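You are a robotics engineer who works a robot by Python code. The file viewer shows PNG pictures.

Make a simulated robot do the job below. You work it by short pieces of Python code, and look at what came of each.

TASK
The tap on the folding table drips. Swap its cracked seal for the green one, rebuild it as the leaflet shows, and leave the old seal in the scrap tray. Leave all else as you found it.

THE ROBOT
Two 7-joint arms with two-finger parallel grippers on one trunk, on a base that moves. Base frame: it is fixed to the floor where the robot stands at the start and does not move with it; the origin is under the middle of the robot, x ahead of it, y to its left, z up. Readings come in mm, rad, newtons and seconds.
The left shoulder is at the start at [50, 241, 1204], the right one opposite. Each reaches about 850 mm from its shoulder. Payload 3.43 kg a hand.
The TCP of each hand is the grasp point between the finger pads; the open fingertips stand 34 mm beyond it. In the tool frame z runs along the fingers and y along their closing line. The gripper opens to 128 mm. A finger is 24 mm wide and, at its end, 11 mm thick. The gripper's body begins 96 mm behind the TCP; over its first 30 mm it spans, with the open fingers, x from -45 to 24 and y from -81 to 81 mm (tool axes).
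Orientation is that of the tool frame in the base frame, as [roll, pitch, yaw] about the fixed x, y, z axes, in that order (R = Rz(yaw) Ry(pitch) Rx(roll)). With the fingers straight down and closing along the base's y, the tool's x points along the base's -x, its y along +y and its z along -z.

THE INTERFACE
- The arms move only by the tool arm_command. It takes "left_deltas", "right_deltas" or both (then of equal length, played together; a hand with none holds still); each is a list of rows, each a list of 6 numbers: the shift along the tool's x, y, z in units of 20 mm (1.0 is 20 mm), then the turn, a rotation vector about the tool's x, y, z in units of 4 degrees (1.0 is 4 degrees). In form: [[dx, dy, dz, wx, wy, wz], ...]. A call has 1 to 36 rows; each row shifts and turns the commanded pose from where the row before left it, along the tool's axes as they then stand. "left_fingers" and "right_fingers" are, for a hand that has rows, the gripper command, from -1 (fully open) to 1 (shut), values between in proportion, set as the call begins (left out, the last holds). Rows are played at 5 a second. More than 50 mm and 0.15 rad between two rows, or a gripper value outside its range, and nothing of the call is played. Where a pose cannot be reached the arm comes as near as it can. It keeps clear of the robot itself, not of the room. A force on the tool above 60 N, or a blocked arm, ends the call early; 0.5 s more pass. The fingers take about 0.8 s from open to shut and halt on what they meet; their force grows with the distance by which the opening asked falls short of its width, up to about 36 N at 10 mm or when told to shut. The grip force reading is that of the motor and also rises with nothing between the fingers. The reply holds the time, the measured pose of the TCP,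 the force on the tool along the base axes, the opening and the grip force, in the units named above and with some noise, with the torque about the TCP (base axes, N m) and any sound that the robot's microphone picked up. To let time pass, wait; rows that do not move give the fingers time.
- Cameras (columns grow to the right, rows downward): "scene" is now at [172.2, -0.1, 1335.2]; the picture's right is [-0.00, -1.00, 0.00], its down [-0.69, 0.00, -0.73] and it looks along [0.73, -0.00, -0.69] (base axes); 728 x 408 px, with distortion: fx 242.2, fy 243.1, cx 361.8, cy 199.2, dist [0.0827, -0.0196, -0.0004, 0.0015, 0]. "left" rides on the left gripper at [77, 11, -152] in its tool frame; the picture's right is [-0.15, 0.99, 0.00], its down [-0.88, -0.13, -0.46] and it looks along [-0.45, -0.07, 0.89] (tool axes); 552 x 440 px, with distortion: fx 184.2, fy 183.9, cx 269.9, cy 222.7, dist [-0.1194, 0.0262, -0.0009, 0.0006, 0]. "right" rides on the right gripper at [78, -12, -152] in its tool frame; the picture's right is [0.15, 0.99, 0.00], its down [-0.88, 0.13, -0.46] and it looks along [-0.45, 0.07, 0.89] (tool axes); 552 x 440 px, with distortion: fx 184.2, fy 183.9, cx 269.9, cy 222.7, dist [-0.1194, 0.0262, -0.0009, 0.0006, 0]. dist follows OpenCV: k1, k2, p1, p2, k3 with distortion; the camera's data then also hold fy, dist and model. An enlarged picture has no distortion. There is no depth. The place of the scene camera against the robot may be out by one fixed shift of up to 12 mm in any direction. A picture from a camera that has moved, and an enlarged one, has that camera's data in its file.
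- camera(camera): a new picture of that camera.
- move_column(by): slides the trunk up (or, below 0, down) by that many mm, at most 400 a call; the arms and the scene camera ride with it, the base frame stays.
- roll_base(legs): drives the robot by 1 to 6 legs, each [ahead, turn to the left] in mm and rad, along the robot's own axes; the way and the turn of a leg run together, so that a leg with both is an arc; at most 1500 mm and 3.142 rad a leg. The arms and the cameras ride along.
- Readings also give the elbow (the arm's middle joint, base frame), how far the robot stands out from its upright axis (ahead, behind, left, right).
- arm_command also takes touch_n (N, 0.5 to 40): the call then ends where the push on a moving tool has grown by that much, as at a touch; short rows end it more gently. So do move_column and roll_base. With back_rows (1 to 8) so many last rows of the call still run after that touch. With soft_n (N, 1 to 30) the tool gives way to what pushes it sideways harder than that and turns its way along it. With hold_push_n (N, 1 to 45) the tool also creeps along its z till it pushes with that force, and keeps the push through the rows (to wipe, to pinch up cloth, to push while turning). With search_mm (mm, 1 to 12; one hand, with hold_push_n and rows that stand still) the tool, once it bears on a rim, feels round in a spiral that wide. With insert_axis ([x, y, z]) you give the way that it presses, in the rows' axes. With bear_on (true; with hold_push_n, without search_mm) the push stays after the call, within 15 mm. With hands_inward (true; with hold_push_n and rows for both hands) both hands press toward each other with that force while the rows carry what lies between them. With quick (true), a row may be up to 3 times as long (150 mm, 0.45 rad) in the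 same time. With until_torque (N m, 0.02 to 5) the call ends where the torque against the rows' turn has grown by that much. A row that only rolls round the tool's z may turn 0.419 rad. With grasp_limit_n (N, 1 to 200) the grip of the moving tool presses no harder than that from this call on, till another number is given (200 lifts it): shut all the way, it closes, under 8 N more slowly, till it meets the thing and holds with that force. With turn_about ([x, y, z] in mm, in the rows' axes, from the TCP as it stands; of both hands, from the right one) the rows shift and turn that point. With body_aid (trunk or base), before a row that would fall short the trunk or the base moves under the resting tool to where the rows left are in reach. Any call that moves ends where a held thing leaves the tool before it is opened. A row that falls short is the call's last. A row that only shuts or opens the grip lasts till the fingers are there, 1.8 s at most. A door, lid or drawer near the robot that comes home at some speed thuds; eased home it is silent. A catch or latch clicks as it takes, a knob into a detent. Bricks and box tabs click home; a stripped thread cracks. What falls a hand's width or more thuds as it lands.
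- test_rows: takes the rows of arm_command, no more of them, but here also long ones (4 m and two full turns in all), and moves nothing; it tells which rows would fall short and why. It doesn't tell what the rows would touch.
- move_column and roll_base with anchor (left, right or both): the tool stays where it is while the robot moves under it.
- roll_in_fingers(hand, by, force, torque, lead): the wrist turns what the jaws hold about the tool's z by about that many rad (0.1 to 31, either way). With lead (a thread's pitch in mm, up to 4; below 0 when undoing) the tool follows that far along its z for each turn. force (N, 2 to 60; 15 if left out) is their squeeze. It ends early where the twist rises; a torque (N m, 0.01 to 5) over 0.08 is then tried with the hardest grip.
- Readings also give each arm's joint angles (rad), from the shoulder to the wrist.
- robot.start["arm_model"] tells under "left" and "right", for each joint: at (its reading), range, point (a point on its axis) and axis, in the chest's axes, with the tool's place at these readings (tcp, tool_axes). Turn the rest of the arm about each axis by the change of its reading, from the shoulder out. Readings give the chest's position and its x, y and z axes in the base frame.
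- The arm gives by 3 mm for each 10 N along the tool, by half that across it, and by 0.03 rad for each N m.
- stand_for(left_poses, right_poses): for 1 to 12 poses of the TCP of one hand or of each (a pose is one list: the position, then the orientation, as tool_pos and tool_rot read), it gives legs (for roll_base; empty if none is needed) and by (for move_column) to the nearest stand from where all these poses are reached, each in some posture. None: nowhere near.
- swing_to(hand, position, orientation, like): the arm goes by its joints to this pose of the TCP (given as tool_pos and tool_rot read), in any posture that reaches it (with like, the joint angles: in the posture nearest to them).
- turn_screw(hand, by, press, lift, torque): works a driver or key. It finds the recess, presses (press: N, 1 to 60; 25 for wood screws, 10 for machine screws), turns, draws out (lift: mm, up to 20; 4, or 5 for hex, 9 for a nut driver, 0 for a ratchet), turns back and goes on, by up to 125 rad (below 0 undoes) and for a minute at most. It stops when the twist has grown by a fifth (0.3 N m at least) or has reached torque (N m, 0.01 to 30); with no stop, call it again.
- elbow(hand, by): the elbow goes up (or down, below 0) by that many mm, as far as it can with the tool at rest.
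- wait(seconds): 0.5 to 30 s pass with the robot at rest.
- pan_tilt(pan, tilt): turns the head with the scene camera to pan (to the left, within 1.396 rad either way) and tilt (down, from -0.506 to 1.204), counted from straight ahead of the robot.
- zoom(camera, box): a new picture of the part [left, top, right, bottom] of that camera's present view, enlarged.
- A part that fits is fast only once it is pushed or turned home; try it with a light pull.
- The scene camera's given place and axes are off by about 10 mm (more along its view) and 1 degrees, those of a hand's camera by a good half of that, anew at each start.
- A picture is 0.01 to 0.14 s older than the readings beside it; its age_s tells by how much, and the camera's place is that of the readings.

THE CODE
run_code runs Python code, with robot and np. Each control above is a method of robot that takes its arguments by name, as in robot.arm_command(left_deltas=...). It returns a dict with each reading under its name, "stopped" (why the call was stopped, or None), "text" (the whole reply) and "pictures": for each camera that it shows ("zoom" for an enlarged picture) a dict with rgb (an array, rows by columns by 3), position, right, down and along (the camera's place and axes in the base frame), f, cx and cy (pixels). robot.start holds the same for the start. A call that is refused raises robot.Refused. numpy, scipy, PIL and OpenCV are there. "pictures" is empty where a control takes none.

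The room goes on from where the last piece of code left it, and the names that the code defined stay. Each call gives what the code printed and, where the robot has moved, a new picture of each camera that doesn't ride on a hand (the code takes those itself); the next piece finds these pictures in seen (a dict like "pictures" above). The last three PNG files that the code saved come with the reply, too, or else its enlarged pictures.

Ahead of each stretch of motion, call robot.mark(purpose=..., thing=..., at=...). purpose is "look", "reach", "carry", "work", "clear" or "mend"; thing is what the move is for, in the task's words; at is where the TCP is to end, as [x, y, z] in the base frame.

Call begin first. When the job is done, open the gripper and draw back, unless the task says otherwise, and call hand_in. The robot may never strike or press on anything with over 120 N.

Request:
begin()

```text
The code runs in /workdir/runs/start0.
clock: 0.0
left_tool_pos: [327.2, 179.1, 1175.6]
left_tool_rot: [-3.141, -0.002, -3.141]
left_contact_force: [0.0, -0.1, -0.4]
left_ft_torque: [0.0, 0.0, 0.0]
left_gripper_width: 128.0
left_gripper_force: 0.1
left_joint angles: [2.161, 0.822, -1.511, 2.049, 2.169, -1.805, 1.312]
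left_elbow: [236.5, 454.2, 1330.2]
right_tool_pos: [342.1, -146.4, 1147.6]
right_tool_rot: [3.14, 0.001, -3.141]
right_contact_force: [0.7, 0.3, 0.3]
right_ft_torque: [-0.01, -0.03, 0.01]
right_gripper_width: 128.0
right_gripper_force: 0.0
right_joint angles: [1.714, 0.644, -1.098, 2.03, -1.19, 2.007, -1.644]
right_elbow: [304.3, -412.2, 1250.8]
trunk travel left (down, up): [-375.0, 26.0]
robot x, y, heading: [3.6, -1.1, 0.003]
stands out: [388.0, 280.0, 515.0, 482.0]
chest position: [0.8, -0.2, 1203.5]
chest axes: [[1.0, 0.0, 0.0], [0.0, 1.0, 0.0], [0.0, 0.0, 1.0]]
head pan, tilt: [-0.002, 0.757]
at 0 s; pictures: scene
```

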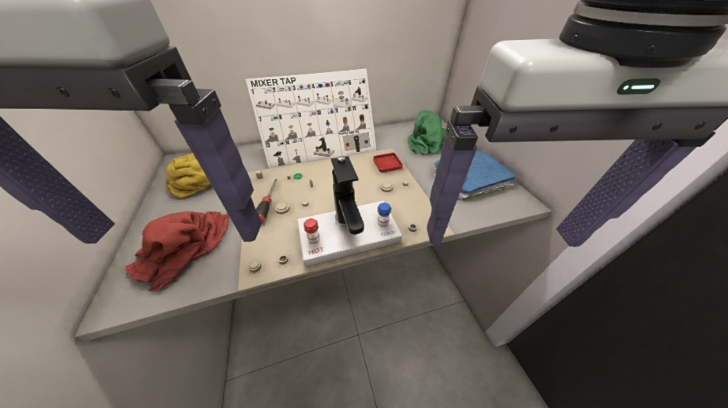

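```python
from PIL import Image
import cv2, os
def save(p,name,scale=1):
    im=Image.fromarray(p['rgb'] if isinstance(p,dict) else p)
    if scale!=1: im=im.resize((int(im.width*scale),int(im.height*scale)),Image.LANCZOS)
    im.save(name)
z1=robot.zoom(camera="scene",box=[240,62,385,172])
print(z1['text'])
p=z1['pictures']['zoom']; print(p['rgb'].shape,{k:v for k,v in p.items() if k!='rgb'})
save(p,'z1.png')
z2=robot.zoom(camera="scene",box=[235,140,435,290]); save(z2['pictures']['zoom'],'z2.png')
print({k:v for k,v in robot.start.items() if k not in('pictures',)})
```

```text
3.83 times; it has an f, cx and cy of its own
(409, 728, 3) {'position': array([ 1.7220e+02, -1.0000e-01,  1.3352e+03]), 'right': array([-0.001, -1.   ,  0.   ]), 'down': array([-6.871e-01,  7.000e-04, -7.266e-01]), 'along': array([ 7.266e-01, -7.000e-04, -6.871e-01]), 'f': 926.5, 'cx': 548.6, 'cy': 510.2, 'age_s': 0.036}
{'stopped': None, 'text': 'clock: 0.0\nleft_tool_pos: [327.2, 179.1, 1175.6]\nleft_tool_rot: [-3.141, -0.002, -3.141]\nleft_contact_force: [0.0, -0.1, -0.4]\nleft_ft_torque: [0.0, 0.0, 0.0]\nleft_gripper_width: 128.0\nleft_gripper_force: 0.1\nleft_joint angles: [2.161, 0.822, -1.511, 2.049, 2.169, -1.805, 1.312]\nleft_elbow: [236.5, 454.2, 1330.2]\nright_tool_pos: [342.1, -146.4, 1147.6]\nright_tool_rot: [3.14, 0.001, -3.141]\nright_contact_force: [0.7, 0.3, 0.3]\nright_ft_torque: [-0.01, -0.03, 0.01]\nright_gripper_width: 128.0\nright_gripper_force: 0.0\nright_joint angles: [1.714, 0.644, -1.098, 2.03, -1.19, 2.007, -1.644]\nright_elbow: [304.3, -412.2, 1250.8]\ntrunk travel left (down, up): [-375.0, 26.0]\nrobot x, y, heading: [3.6, -1.1, 0.003]\nstands out: [388.0, 280.0, 515.0, 482.0]\nchest position: [0.8, -0.2, 1203.5]\nchest axes: [[1.0, 0.0, 0.0], [0.0, 1.0, 0.0], [0.0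, 0.0, 1.0]]\nhead pan, tilt: [-0.002, 0.757]', 'clock': 0.0, 'left_tool_pos': [327.2, 179.1, 1175.6], 'left_tool_rot': [-3.141, -0.002, -3.141], 'left_contact_force': [0.0, -0.1, -0.4], 'left_ft_torque': [0.0, 0.0, 0.0], 'left_gripper_width': 128.0, 'left_gripper_force': 0.1, 'left_joint angles': [2.161, 0.822, -1.511, 2.049, 2.169, -1.805, 1.312], 'left_elbow': [236.5, 454.2, 1330.2], 'right_tool_pos': [342.1, -146.4, 1147.6], 'right_tool_rot': [3.14, 0.001, -3.141], 'right_contact_force': [0.7, 0.3, 0.3], 'right_ft_torque': [-0.01, -0.03, 0.01], 'right_gripper_width': 128.0, 'right_gripper_force': 0.0, 'right_joint angles': [1.714, 0.644, -1.098, 2.03, -1.19, 2.007, -1.644], 'right_elbow': [304.3, -412.2, 1250.8], 'trunk travel left (down, up)': [-375.0, 26.0], 'robot x, y, heading': [3.6, -1.1, 0.003], 'stands out': [388.0, 280.0, 515.0, 482.0], 'chest position': [0.8, -0.2, 1203.5], 'chest axes': [[1.0, 0.0, 0.0], [0.0, 1.0, 0.0], [0.0, 0.0, 1.0]], 'head pan, tilt': [-0.002, 0.757], 'arm_model': {'left': {'at': [2.16124, 0.82135, -1.51076, 2.04849, 2.16927, -1.80467, 1.31284], 'range': [[-1.15192, 2.96706], [-0.40143, 2.56563], [-2.56563, 2.56563], [0.03491, 2.51327], [-2.86234, 2.86234], [-2.00713, 2.00713], [-3.00197, 3.00197]], 'point': [[50.0, 176.7, 0.0], [50.0, 241.1, 0.0], [102.6, 309.2, 35.3], [236.9, 454.5, 126.7], [276.2, 370.9, 159.8], [327.0, 179.1, 207.0], [326.9, 179.1, 152.0]], 'axis': [[0.0, -1.0, 0.0], [-0.5567, 0.0, 0.8307], [-0.5659, -0.732, -0.3793], [0.5922, -0.0408, -0.8048], [-0.2493, 0.9404, -0.2311], [-0.9667, -0.2558, 0.0017], [0.0018, -0.0001, 1.0]], 'slides': [False, False, False, False, False, False, False], 'tcp': [326.6, 179.1, -29.0], 'tool_axes': [[-1.0, -0.0007, 0.0018], [-0.0007, 1.0, 0.0001], [-0.0018, 0.0001, -1.0]]}, 'right': {'at':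 [1.71444, 0.6442, -1.09781, 2.02929, -1.19119, 2.00626, -1.64323], 'range': [[-1.15192, 2.96706], [-0.40143, 2.56563], [-2.56563, 2.56563], [0.03491, 2.51327], [-2.86234, 2.86234], [-2.00713, 2.00713], [-3.00197, 3.00197]], 'point': [[50.0, -176.8, 0.0], [50.0, -241.2, 0.0], [123.6, -297.0, 10.6], [304.6, -413.1, 46.0], [329.2, -330.8, 93.3], [342.6, -146.3, 179.5], [342.6, -146.3, 124.5]], 'axis': [[0.0, -1.0, 0.0], [0.1432, 0.0, -0.9897], [0.7913, -0.6006, 0.1145], [-0.3982, -0.3643, 0.8418], [0.0658, 0.9041, 0.4223], [-0.9974, 0.0726, -0.0001], [0.0002, 0.0005, -1.0]], 'slides': [False, False, False, False, False, False, False], 'tcp': [342.7, -146.2, -56.5], 'tool_axes': [[-1.0, 0.0002, -0.0002], [0.0002, 1.0, 0.0005], [0.0002, 0.0005, -1.0]]}}}
at 0 s; pictures: z1.png, z2.png
```

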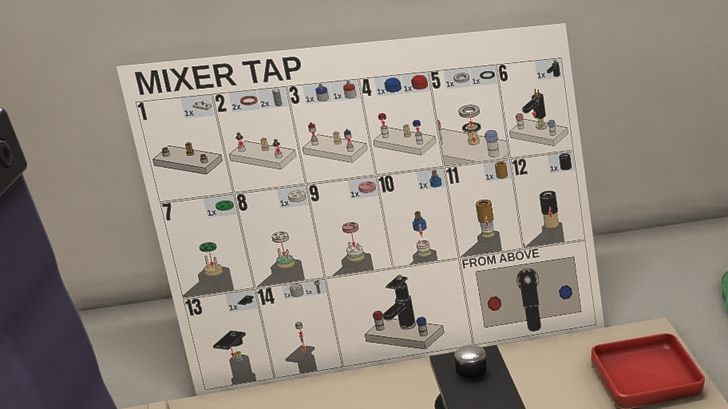

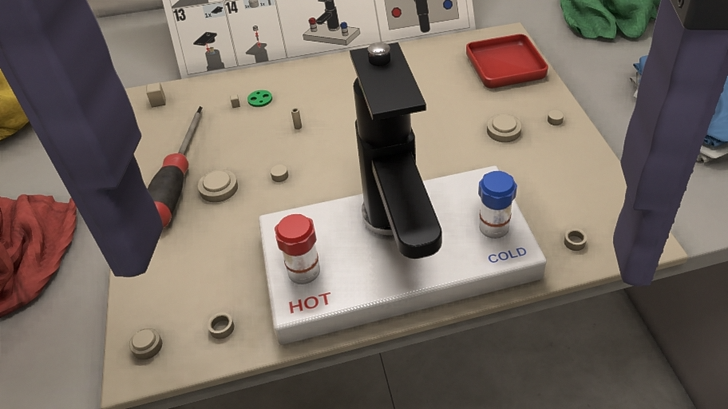

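```python
for i,b in enumerate([[245,75,315,125],[300,70,375,120],[252,108,320,146]]):
    z=robot.zoom(camera="scene",box=b); print(z['text']); save(z['pictures']['zoom'],f'z{i}.png',1.5)
```

```text
8.37 times; it has an f, cx and cy of its own
8.51 times; it has an f, cx and cy of its own
10.86 times; it has an f, cx and cy of its own
at 0 s; pictures: z0.png, z1.png, z2.png
```

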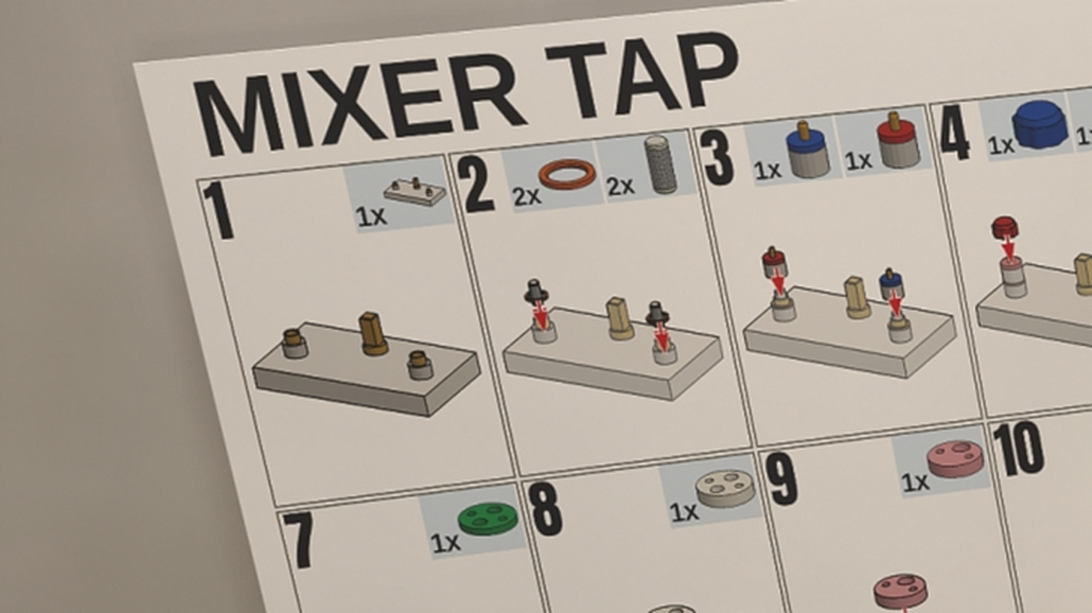

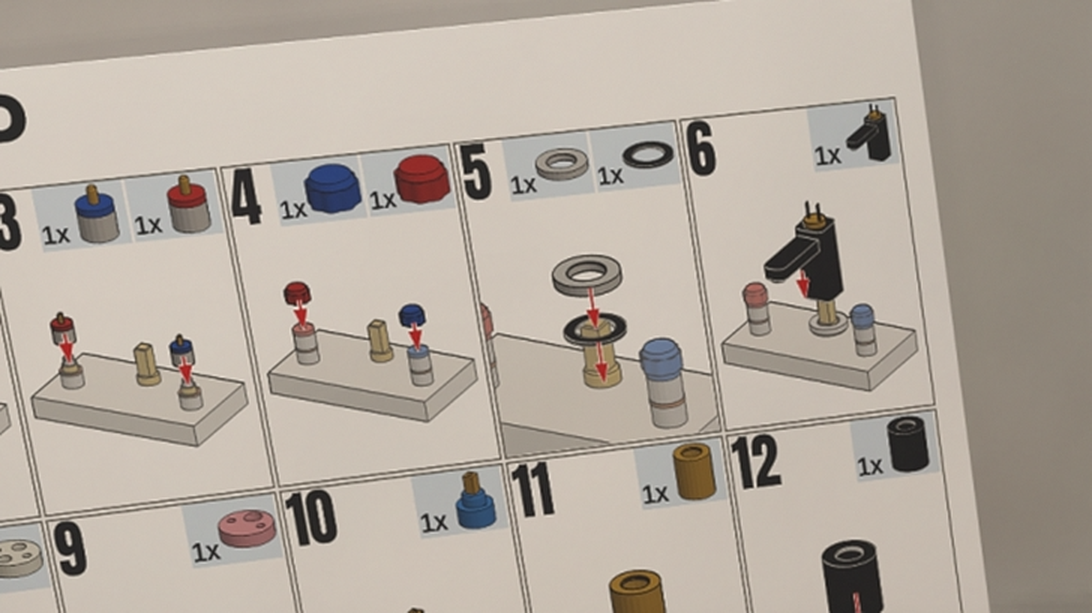

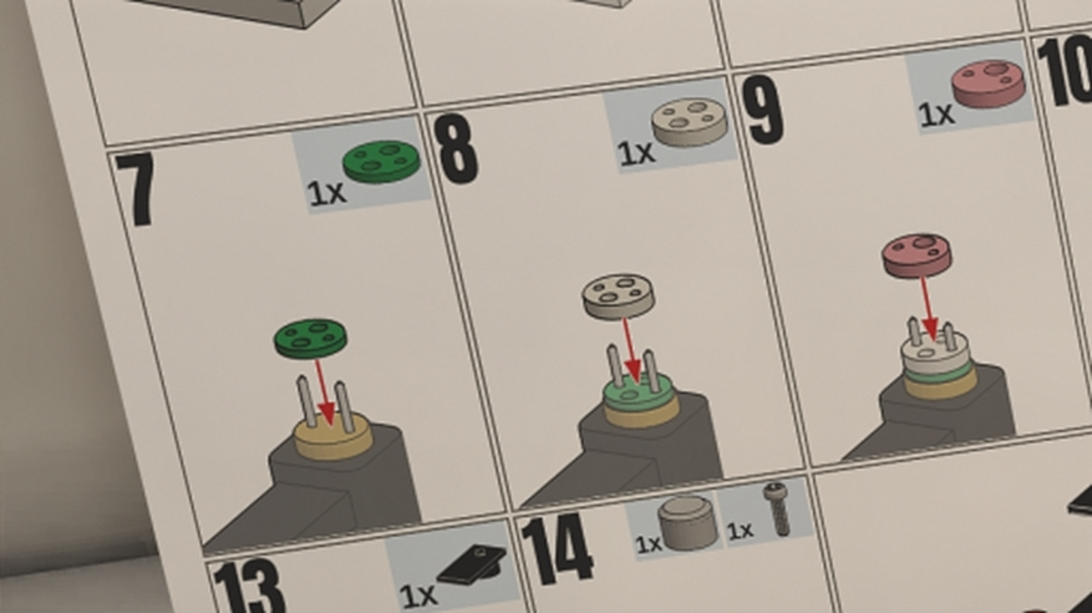

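```python
for i,b in enumerate([[305,100,375,140],[258,135,326,172],[310,128,380,167]]):
    z=robot.zoom(camera="scene",box=b); print(z['text']); save(z['pictures']['zoom'],f'z{i}.png',1.5)
```

```text
10.47 times; it has an f, cx and cy of its own
10.89 times; it has an f, cx and cy of its own
10.44 times; it has an f, cx and cy of its own
at 0 s; pictures: z0.png, z1.png, z2.png
```

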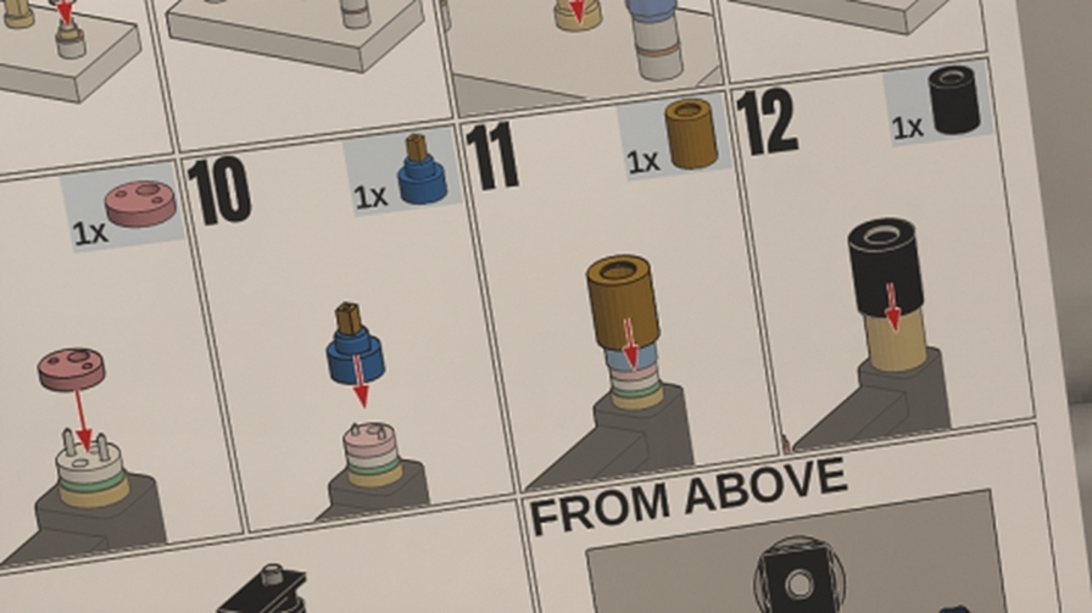

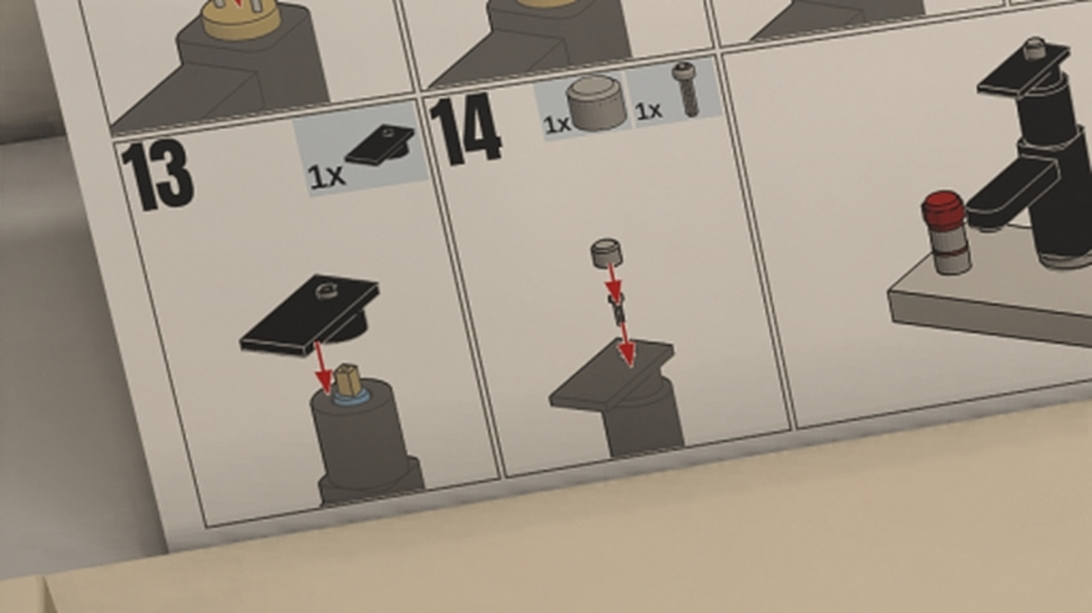

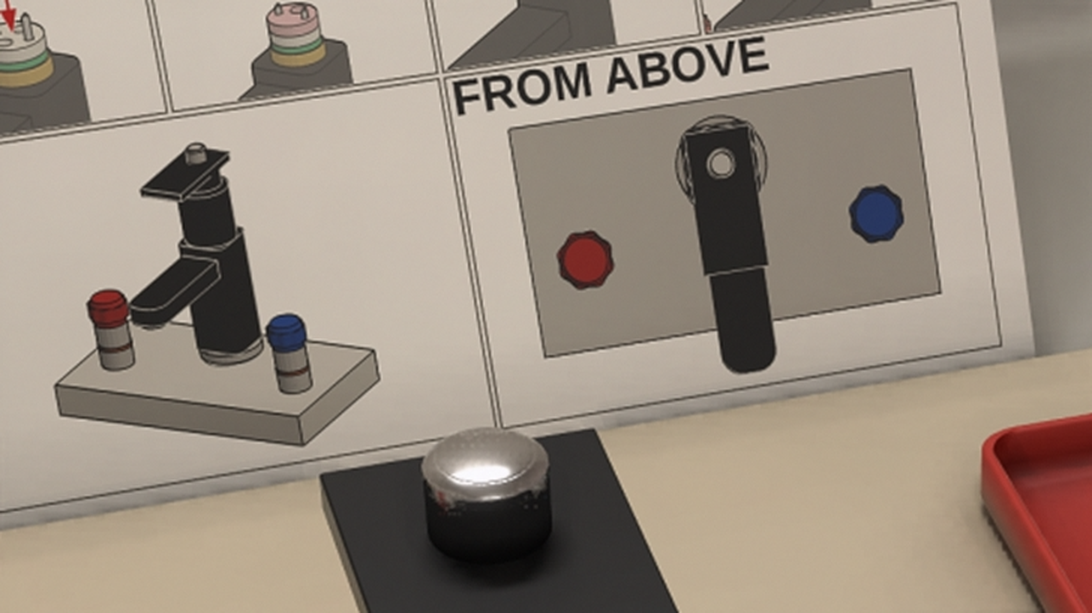

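```python
for i,b in enumerate([[248,165,320,225],[310,150,390,235],[360,145,430,240]]):
    z=robot.zoom(camera="scene",box=b); print(z['text']); save(z['pictures']['zoom'],f'z{i}.png',1.5)
```

```text
6.86 times; it has an f, cx and cy of its own
4.84 times; it has an f, cx and cy of its own
4.33 times; it has an f, cx and cy of its own
at 0 s; pictures: z0.png, z1.png, z2.png
```

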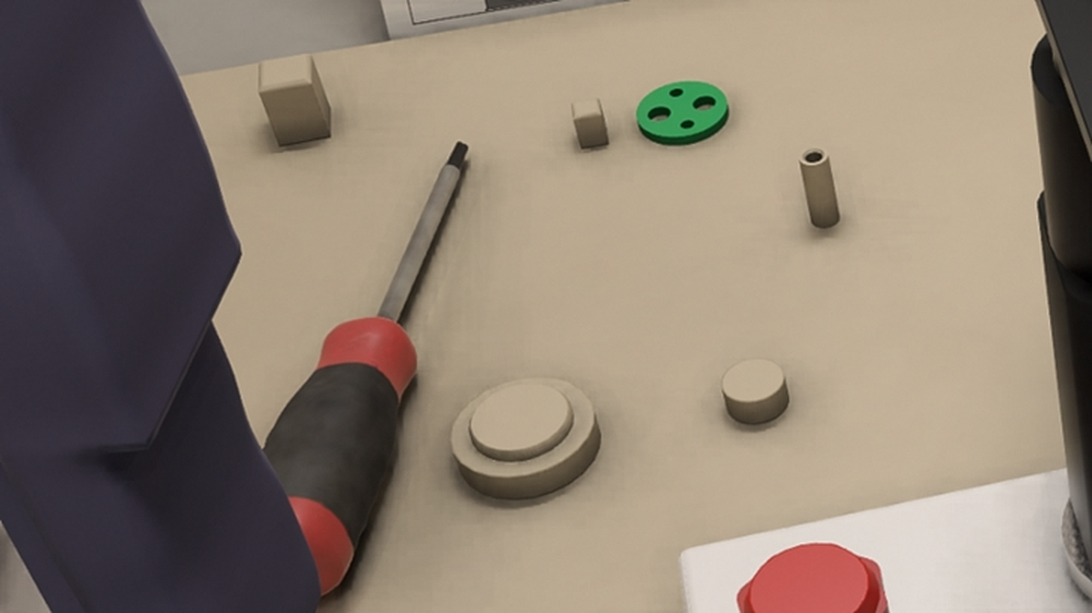

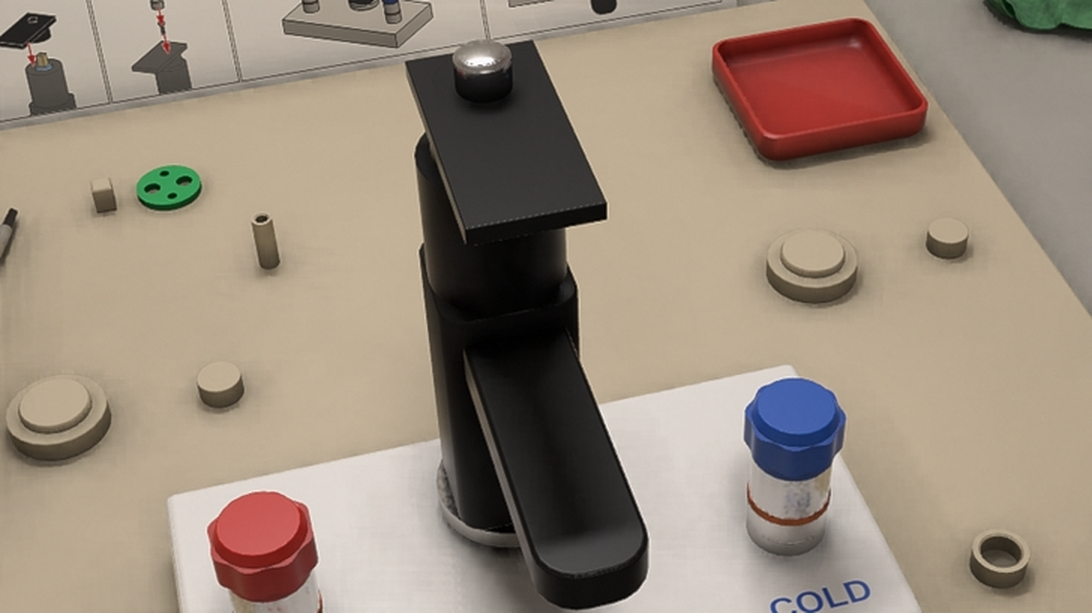

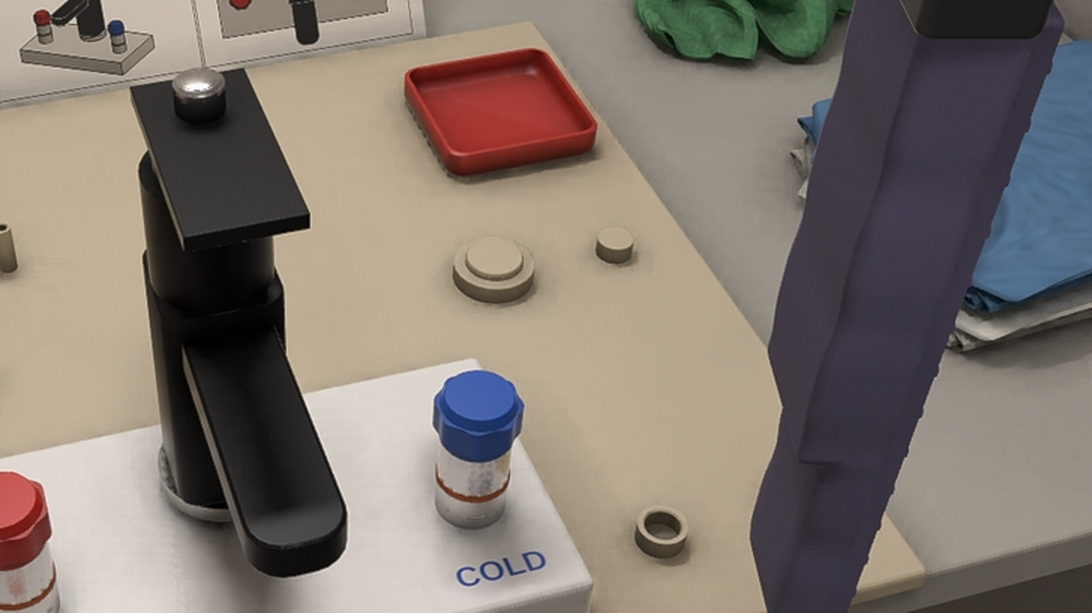

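```python
for c in ['left','right']:
    z=robot.camera(camera=c); p=z['pictures'][c]; save(p,f'{c}.png',2); print({k:v for k,v in p.items() if k!='rgb'})
z=robot.zoom(camera="scene",box=[235,235,315,290]); save(z['pictures']['zoom'],f'z0.png',1.5)
```

```text
{'position': array([ 249.7,  190.6, 1327.5]), 'right': array([1.451e-01, 9.894e-01, 2.000e-04]), 'down': array([ 0.8816, -0.1294,  0.4539]), 'along': array([ 0.4491, -0.0658, -0.8911]), 'f': 184.2, 'cx': 269.9, 'cy': 222.7, 'fy': 183.9, 'dist': array([-0.1194,  0.0262, -0.0009,  0.0006,  0.    ]), 'model': 'radial', 'age_s': 0.031}
{'position': array([ 264. , -156.6, 1298.9]), 'right': array([-0.1464,  0.9892,  0.001 ]), 'down': array([0.8811, 0.1299, 0.4549]), 'along': array([ 0.4499,  0.0676, -0.8905]), 'f': 184.2, 'cx': 269.9, 'cy': 222.7, 'fy': 183.9, 'dist': array([-0.1194,  0.0262, -0.0009,  0.0006,  0.    ]), 'model': 'radial', 'age_s': 0.051}
at 0 s; pictures: left.png, right.png, z0.png
```

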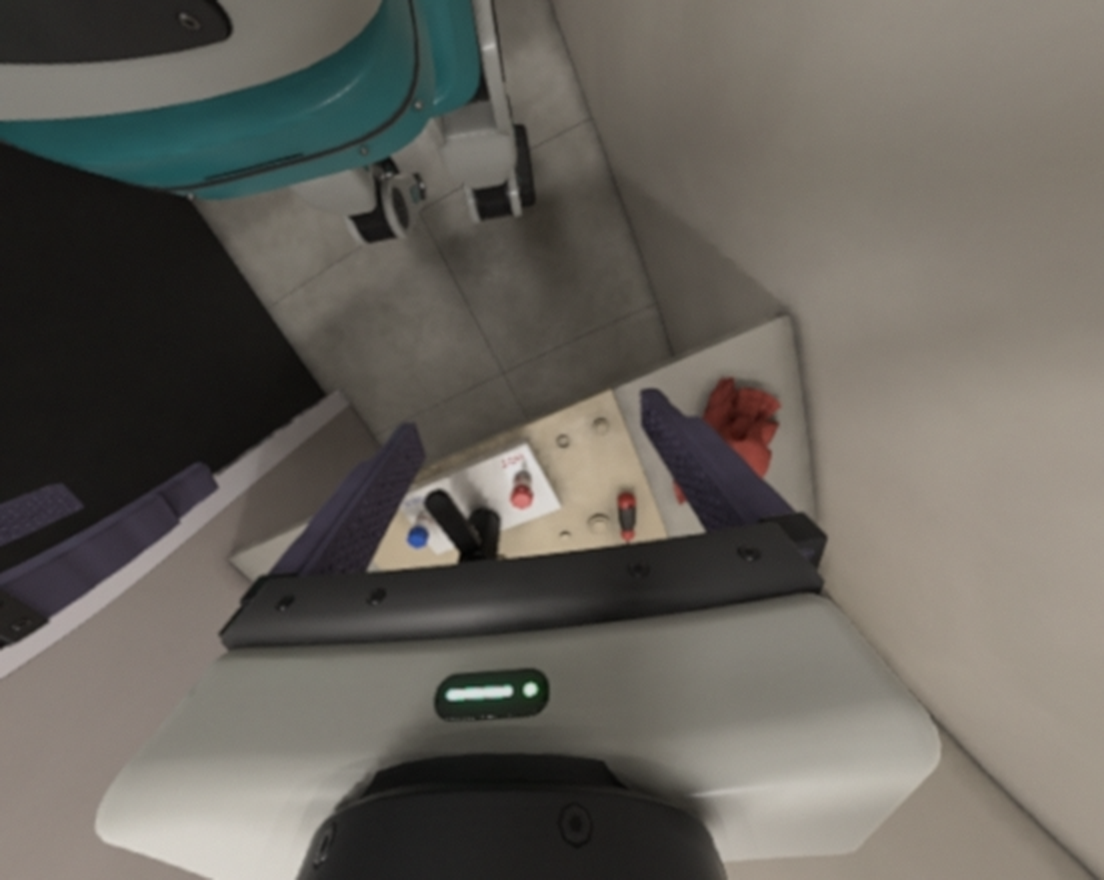

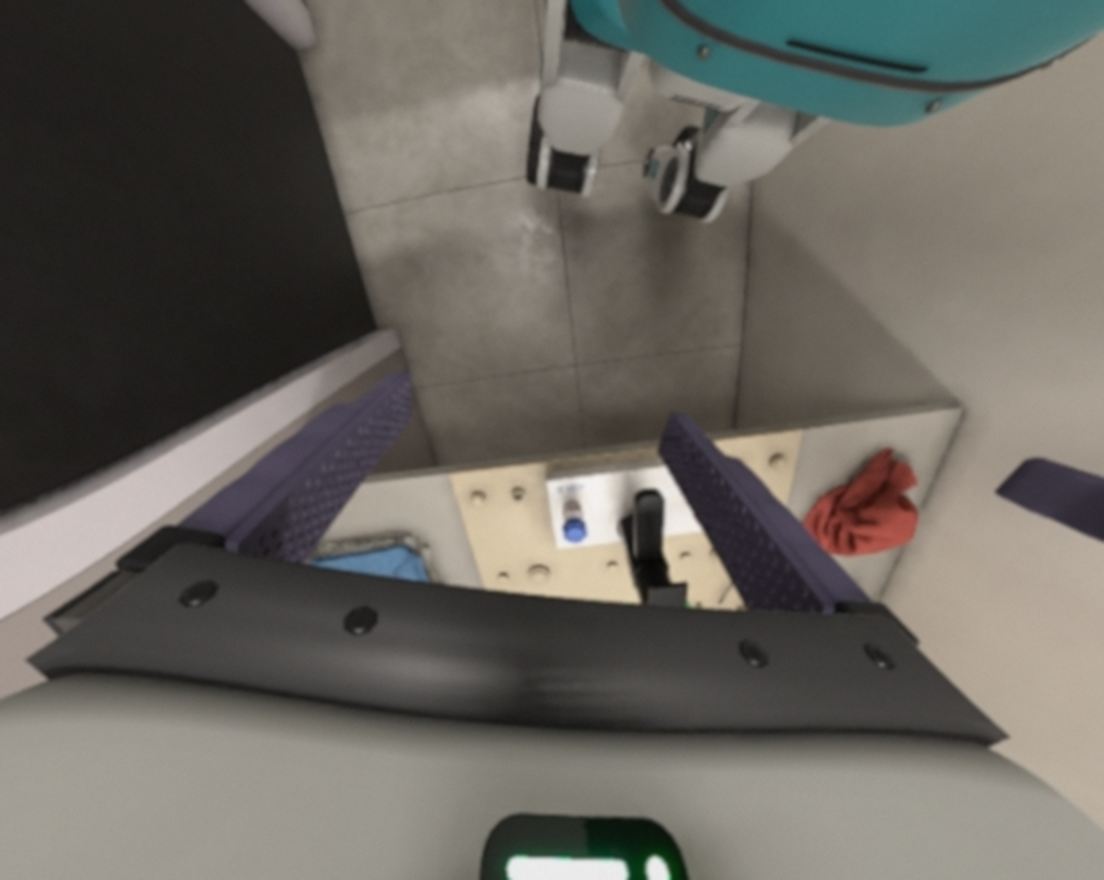

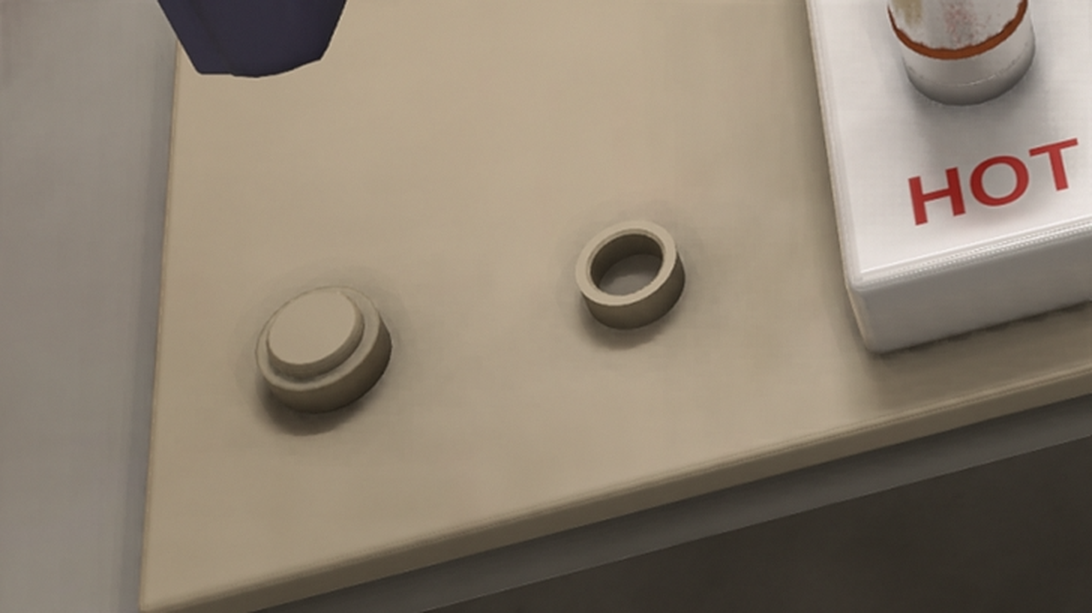

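```python
def ray(p,u,v):
    fy=p.get('fy',p['f'])
    if 'dist' in p and p['dist'] is not None:
        K=np.array([[p['f'],0,p['cx']],[0,fy,p['cy']],[0,0,1]])
        x,y=cv2.undistortPointsIter(np.array([[[u,v]]],float),K,np.array(p['dist']),None,None,(3,100,1e-9))[0,0]
    else: x=(u-p['cx'])/p['f']; y=(v-p['cy'])/fy
    d=np.array(p['along'])+x*np.array(p['right'])+y*np.array(p['down'])
    return np.array(p['position'],float),d/np.linalg.norm(d)
def proj(p,X):
    X=np.atleast_2d(X)-np.array(p['position'])
    z=X@np.array(p['along']); x=X@np.array(p['right'])/z; y=X@np.array(p['down'])/z
    if 'dist' in p and p['dist'] is not None:
        k1,k2,p1,p2,k3=p['dist']; r2=x*x+y*y; f=1+k1*r2+k2*r2*r2+k3*r2**3
        x,y=x*f+2*p1*x*y+p2*(r2+2*x*x), y*f+p1*(r2+2*y*y)+2*p2*x*y
    return np.squeeze(np.stack([p['cx']+p['f']*x,p['cy']+p.get('fy',p['f'])*y],-1))
def onz(p,u,v,z):
    o,d=ray(p,u,v); return o+d*(z-o[2])/d[2]
def tri(rs):
    A=np.zeros((3,3));b=np.zeros(3)
    for o,d in rs:
        M=np.eye(3)-np.outer(d,d);A+=M;b+=M@o
    X=np.linalg.solve(A,b)
    return X,[round(float(np.linalg.norm(np.cross(X-o,d))),1) for o,d in rs]
np.set_printoptions(precision=2,suppress=True,linewidth=150)
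L0=robot.zoom(camera="left",box=[185,185,345,295])['pictures']['zoom']; save(L0,'z0.png',2)
R0=robot.zoom(camera="right",box=[215,205,405,310])['pictures']['zoom']; save(R0,'z1.png',2)
S0=robot.zoom(camera="scene",box=[230,140,460,295])['pictures']['zoom']; save(S0,'z2.png',2)
print(L0['rgb'].shape,R0['rgb'].shape,S0['rgb'].shape)
```

```text
(443, 552, 3) (443, 552, 3) (409, 728, 3)
at 0 s; pictures: z0.png, z1.png, z2.png
```

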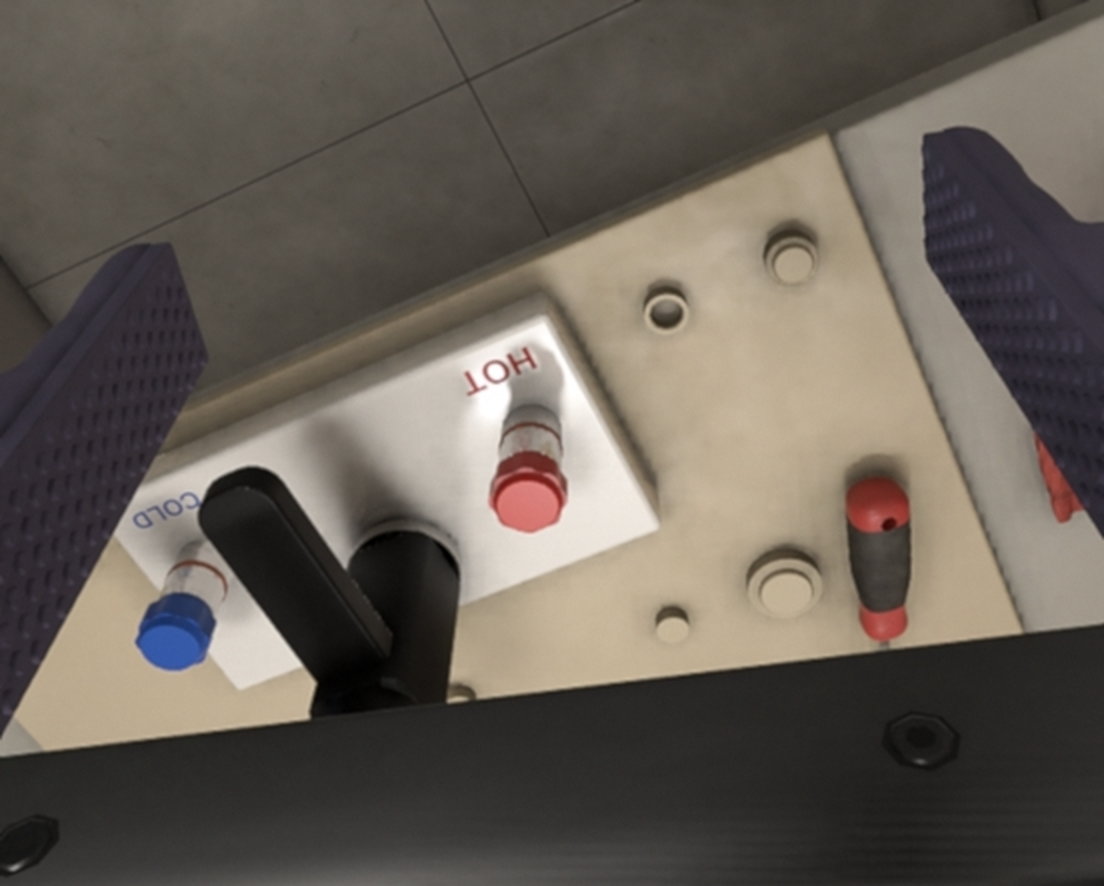

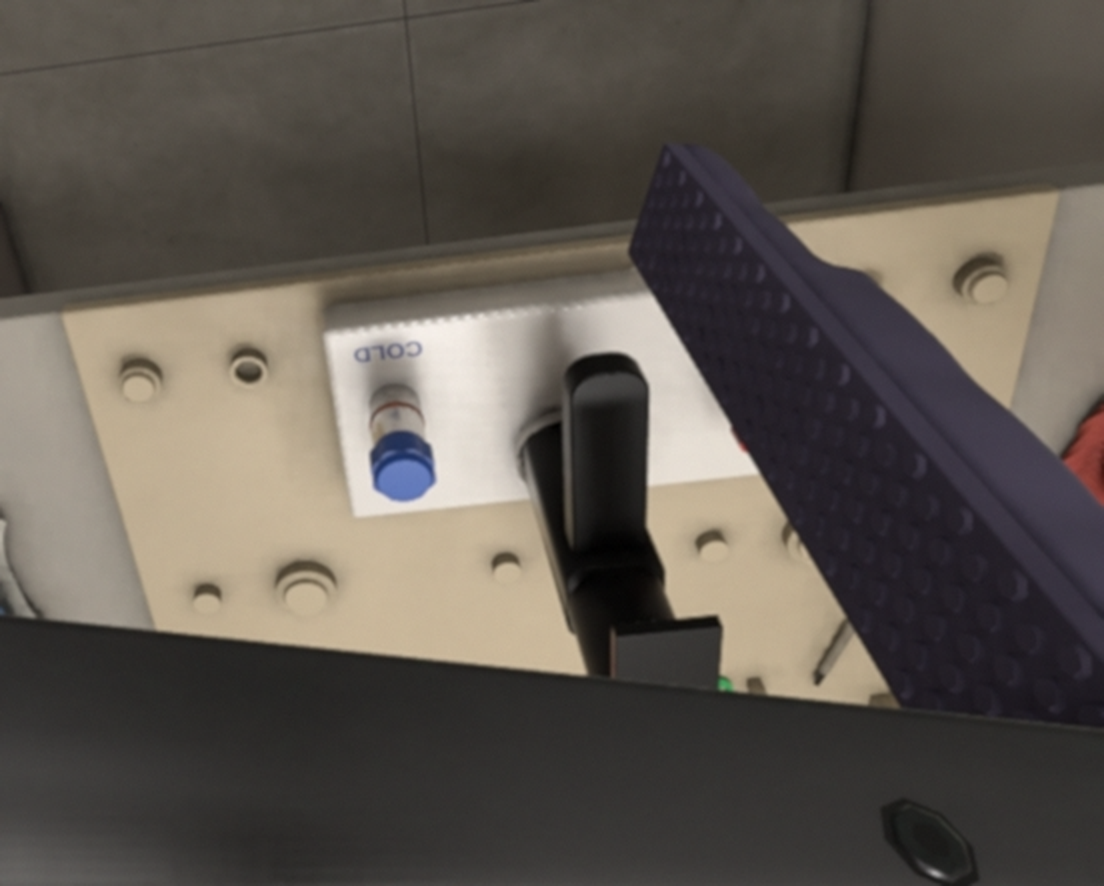

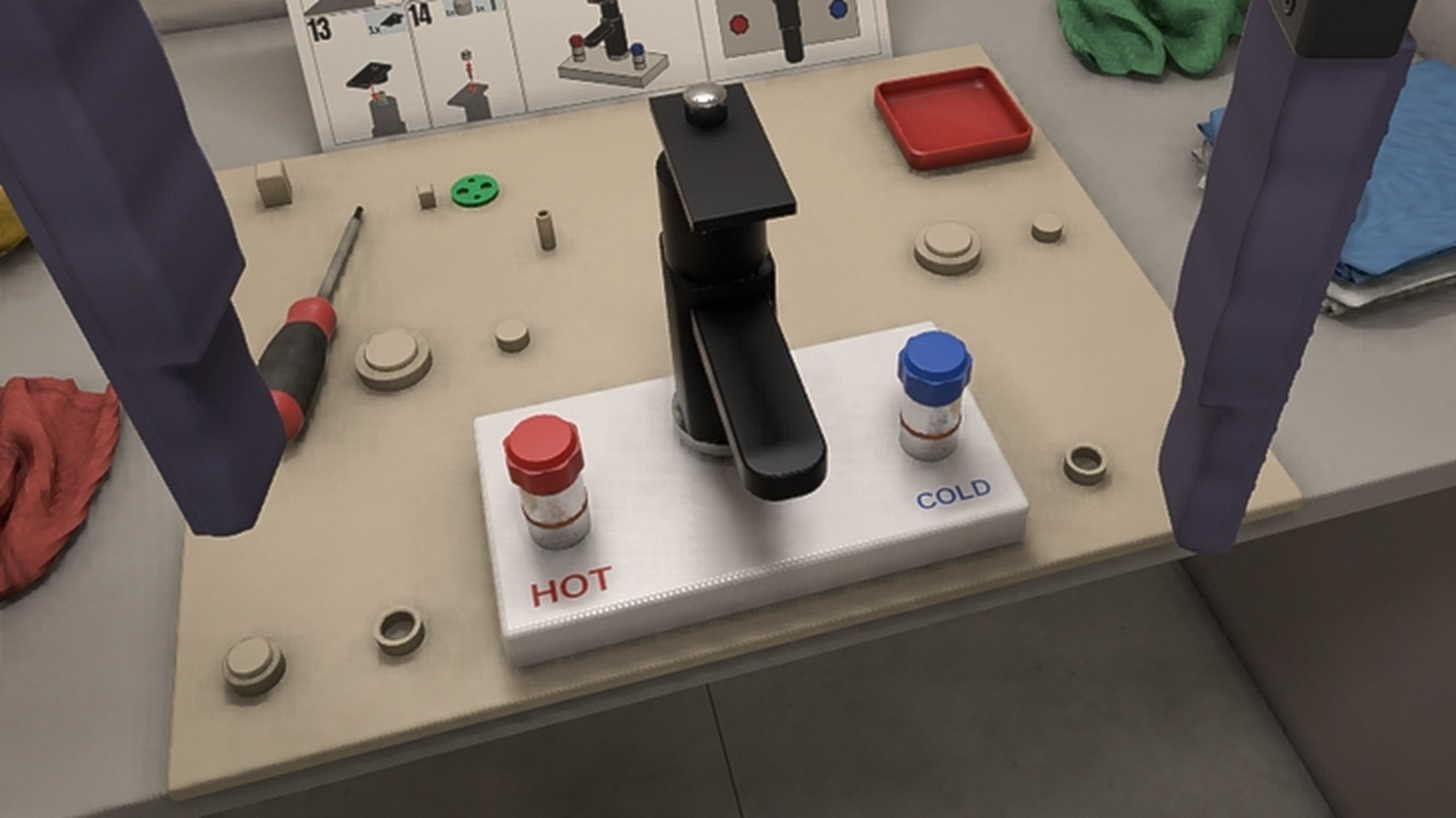

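```python
def r2(p,U,V,s=2): return ray(p,(U+.5)/s-.5,(V+.5)/s-.5)
pts={
'red':dict(S=(543,437),L=(528,502)),
'blue':dict(S=(935,352),L=(172,641),R=(403,477)),
'ringL':dict(S=(398,625),L=(666,312)),
'ringR':dict(S=(1085,459),R=(248,369)),
'stepFL':dict(S=(249,655),L=(794,263),R=(989,288)),
'stepL':dict(S=(390,346),L=(786,592)),
'stepR':dict(S=(947,237),R=(306,597)),
'postL':dict(S=(511,329),L=(673,628),R=(713,549)),
'postR':dict(S=(1047,222),R=(207,602)),
'boardFL':dict(S=(169,792),L=(829,133),R=(1059,192)),
'boardFR':dict(S=(1301,499),R=(62,312)),
'baseBL':dict(S=(475,418),L=(660,526)),
'baseBR':dict(S=(932,322),L=(240,689),R=(355,517)),
'levFL':dict(S=(695,220),R=(719,626)),
'levFR':dict(S=(795,203),R=(615,634)),
'tip':dict(S=(360,208),R=(818,683)),
}
P0={'S':S0,'L':L0,'R':R0}
for k,v in pts.items():
    X,e=tri([r2(P0[c],*uv) for c,uv in v.items()]); print(k,X,e,list(v))
    if 'L' in v and 'R' in v: print('    LR',tri([r2(P0[c],*v[c]) for c in 'LR']))
```

```text
red [548.25 120.37 902.01] [2.2, 2.2] ['S', 'L']
blue [603.67 -56.11 896.43] [4.4, 1.8, 3.0] ['S', 'L', 'R']
    LR (array([603.41, -55.54, 893.48]), [0.9, 0.9])
ringL [502.39 189.46 827.92] [0.4, 0.4] ['S', 'L']
ringR [ 599.88 -140.47  823.07] [4.1, 4.1] ['S', 'R']
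stepFL [479.66 247.75 836.61] [1.9, 2.0, 3.8] ['S', 'L', 'R']
    LR (array([479.31, 248.35, 835.11]), [2.9, 2.9])
stepL [666.69 230.47 839.71] [3.2, 3.2] ['S', 'L']
stepR [771.09 -81.63 827.69] [3.9, 3.9] ['S', 'R']
postL [692.09 170.64 825.67] [4.6, 1.7, 3.1] ['S', 'L', 'R']
    LR (array([692.17, 171.28, 822.1 ]), [0.7, 0.7])
postR [ 790.82 -145.54  822.85] [4.2, 4.2] ['S', 'R']
boardFL [425.22 268.27 823.19] [1.1, 3.5, 3.9] ['S', 'L', 'R']
    LR (array([425.  , 268.84, 823.1 ]), [3.7, 3.7])
boardFR [ 585.68 -251.36  808.66] [3.9, 3.9] ['S', 'R']
baseBL [610.88 172.49 845.25] [2.1, 2.1] ['S', 'L']
baseBR [690.33 -64.29 834.8 ] [3.3, 1.1, 2.9] ['S', 'L', 'R']
    LR (array([690.27, -63.69, 832.64]), [1.4, 1.4])
levFL [ 543.35   43.79 1030.61] [1.1, 1.1] ['S', 'R']
levFR [ 555.38    6.88 1028.85] [1.3, 1.3] ['S', 'R']
tip [795.37 279.48 831.84] [3.2, 3.2] ['S', 'R']
at 0 s; pictures: none, as the robot has not moved
```

```python
Lf=robot.camera(camera='left')['pictures']['left']; Rf=robot.camera(camera='right')['pictures']['right']; Sf=robot.camera(camera='scene')['pictures']['scene']
def o2(p,U,V,z,s=2): return onz(p,(U+.5)/s-.5,(V+.5)/s-.5,z)
print('left wall floor',o2(Lf,553,10,0),o2(Lf,672,355,0), o2(Rf,750,200,0),o2(Rf,737,425,0), onz(Sf,225,400,0),onz(Sf,233,305,0))
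print('right floor',o2(Lf,195,203,0),o2(Lf,325,395,0),o2(Rf,303,60,0),o2(Rf,375,328,0),o2(Rf,400,345,0),o2(Rf,435,462,0),onz(Sf,497,346,0),onz(Sf,510,343,0),onz(Sf,560,405,0),onz(Sf,432,250,0))
print('table FL',tri([r2(Lf,790,316),r2(Rf,961,406),ray(Sf,76,338)]))
print('table FR',tri([r2(Lf,232,557),ray(Sf,551,211)]))
print('table back',onz(Sf,165,153,812),onz(Sf,420,120,812))
print('wheels',o2(Lf,490,220,30),o2(Lf,375,242,30),o2(Rf,565,195,30),o2(Rf,700,220,30))
print('leaflet',onz(Sf,267,168,815),onz(Sf,374,152,815))
save(Sf,'s.png',2)
```

```text
left wall floor [-404.33  320.78    0.  ] [618.75 623.94   0.  ] [-38.47 468.29   0.  ] [713.93 702.64   0.  ] [373.83 569.75   0.  ] [759.2  693.11   0.  ]
right floor [-151.68 -920.14    0.  ] [ 573.25 -713.92    0.  ] [-191.7  -900.86    0.  ] [ 544.81 -700.41    0.  ] [ 594.32 -610.41    0.  ] [1056.56 -473.51    0.  ] [ 568.68 -643.67   -0.  ] [ 583.06 -710.      0.  ] [ 366.33 -806.3     0.  ] [1103.76 -457.95    0.  ]
table FL (array([346.65, 522.79, 823.16]), [8.0, 6.6, 1.8])
table FR (array([ 714.91, -587.3 ,  767.09]), [2.9, 2.9])
table back [975.99 734.73 812.  ] [1264.66 -274.32  812.  ]
wheels [97.38 54.16 30.  ] [  93.64 -326.81   30.  ] [  60.51 -111.01   30.  ] [ 55.05 313.54  30.  ]
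leaflet [883.92 337.53 815.  ] [990.25 -48.61 815.  ]
at 0 s; pictures: s.png
```

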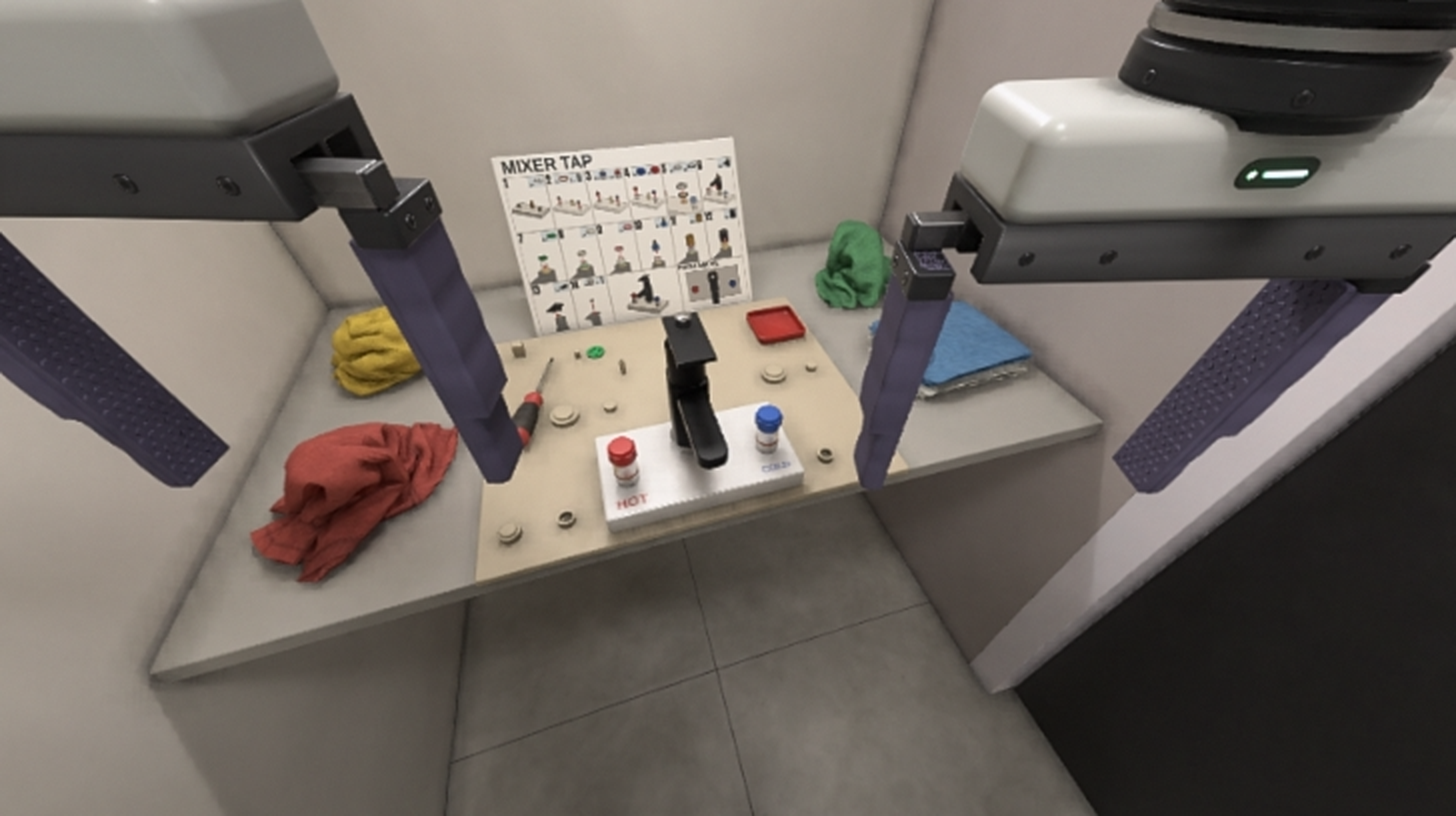

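```python
print('tile',tri([r2(Sf,717,668),r2(Lf,503,375),r2(Rf,577,366)]))
a=robot.zoom(camera="left",box=[90,0,300,150])['pictures']['zoom']; save(a,'z0.png',2)
b=robot.zoom(camera="right",box=[240,0,450,150])['pictures']['zoom']; save(b,'z1.png',2)
from scipy.spatial.transform import Rotation as Rot
AM=robot.start['arm_model']
def fk(h,q,chest=np.array([0,0,1203.5]),CR=np.eye(3)):
    m=AM[h]; R=np.eye(3); t=np.zeros(3); pts=[]; axs=[]
    for i in range(7):
        p=np.array(m['point'][i]); ax=np.array(m['axis'][i]); ax=ax/np.linalg.norm(ax)
        pts.append(R@p+t); axs.append(R@ax)
        Ri=Rot.from_rotvec(ax*(q[i]-m['at'][i])).as_matrix()
        t=R@(p-Ri@p)+t; R=R@Ri
    tcp=R@np.array(m['tcp'])+t; Rt=R@np.array(m['tool_axes']).T
    return CR@tcp+chest,CR@Rt,np.array(pts)@CR.T+chest,np.array(axs)@CR.T
for h in ['left','right']:
    P=np.array(AM[h]['point']); print(np.linalg.norm(P[3]-P[1]),np.linalg.norm(P[5]-P[3]),np.linalg.norm(np.array(AM[h]['tcp'])-P[5]))
    for q4 in [0.035,0.3,0.6]:
        q=np.array(AM[h]['at']);q[3]=q4; p=fk(h,q)[2]; print(q4,np.linalg.norm(p[5]-p[1]))
print([m for m in dir(robot) if not m.startswith('_')])
```

```text
tile (array([569.41,  13.77, 108.19]), [5.6, 8.2, 13.6])
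310.68321486684795 300.68465208586883 236.0003389828074
0.035 610.6662719024441
0.3 609.1828998236103
0.6 594.6281285971602
310.62319617182493 300.74655442747803 236.00004237287754
0.035 610.6652660037246
0.3 609.1898242160314
0.6 594.643791471559
['Refused', 'start']
at 0 s; pictures: z0.png, z1.png
```

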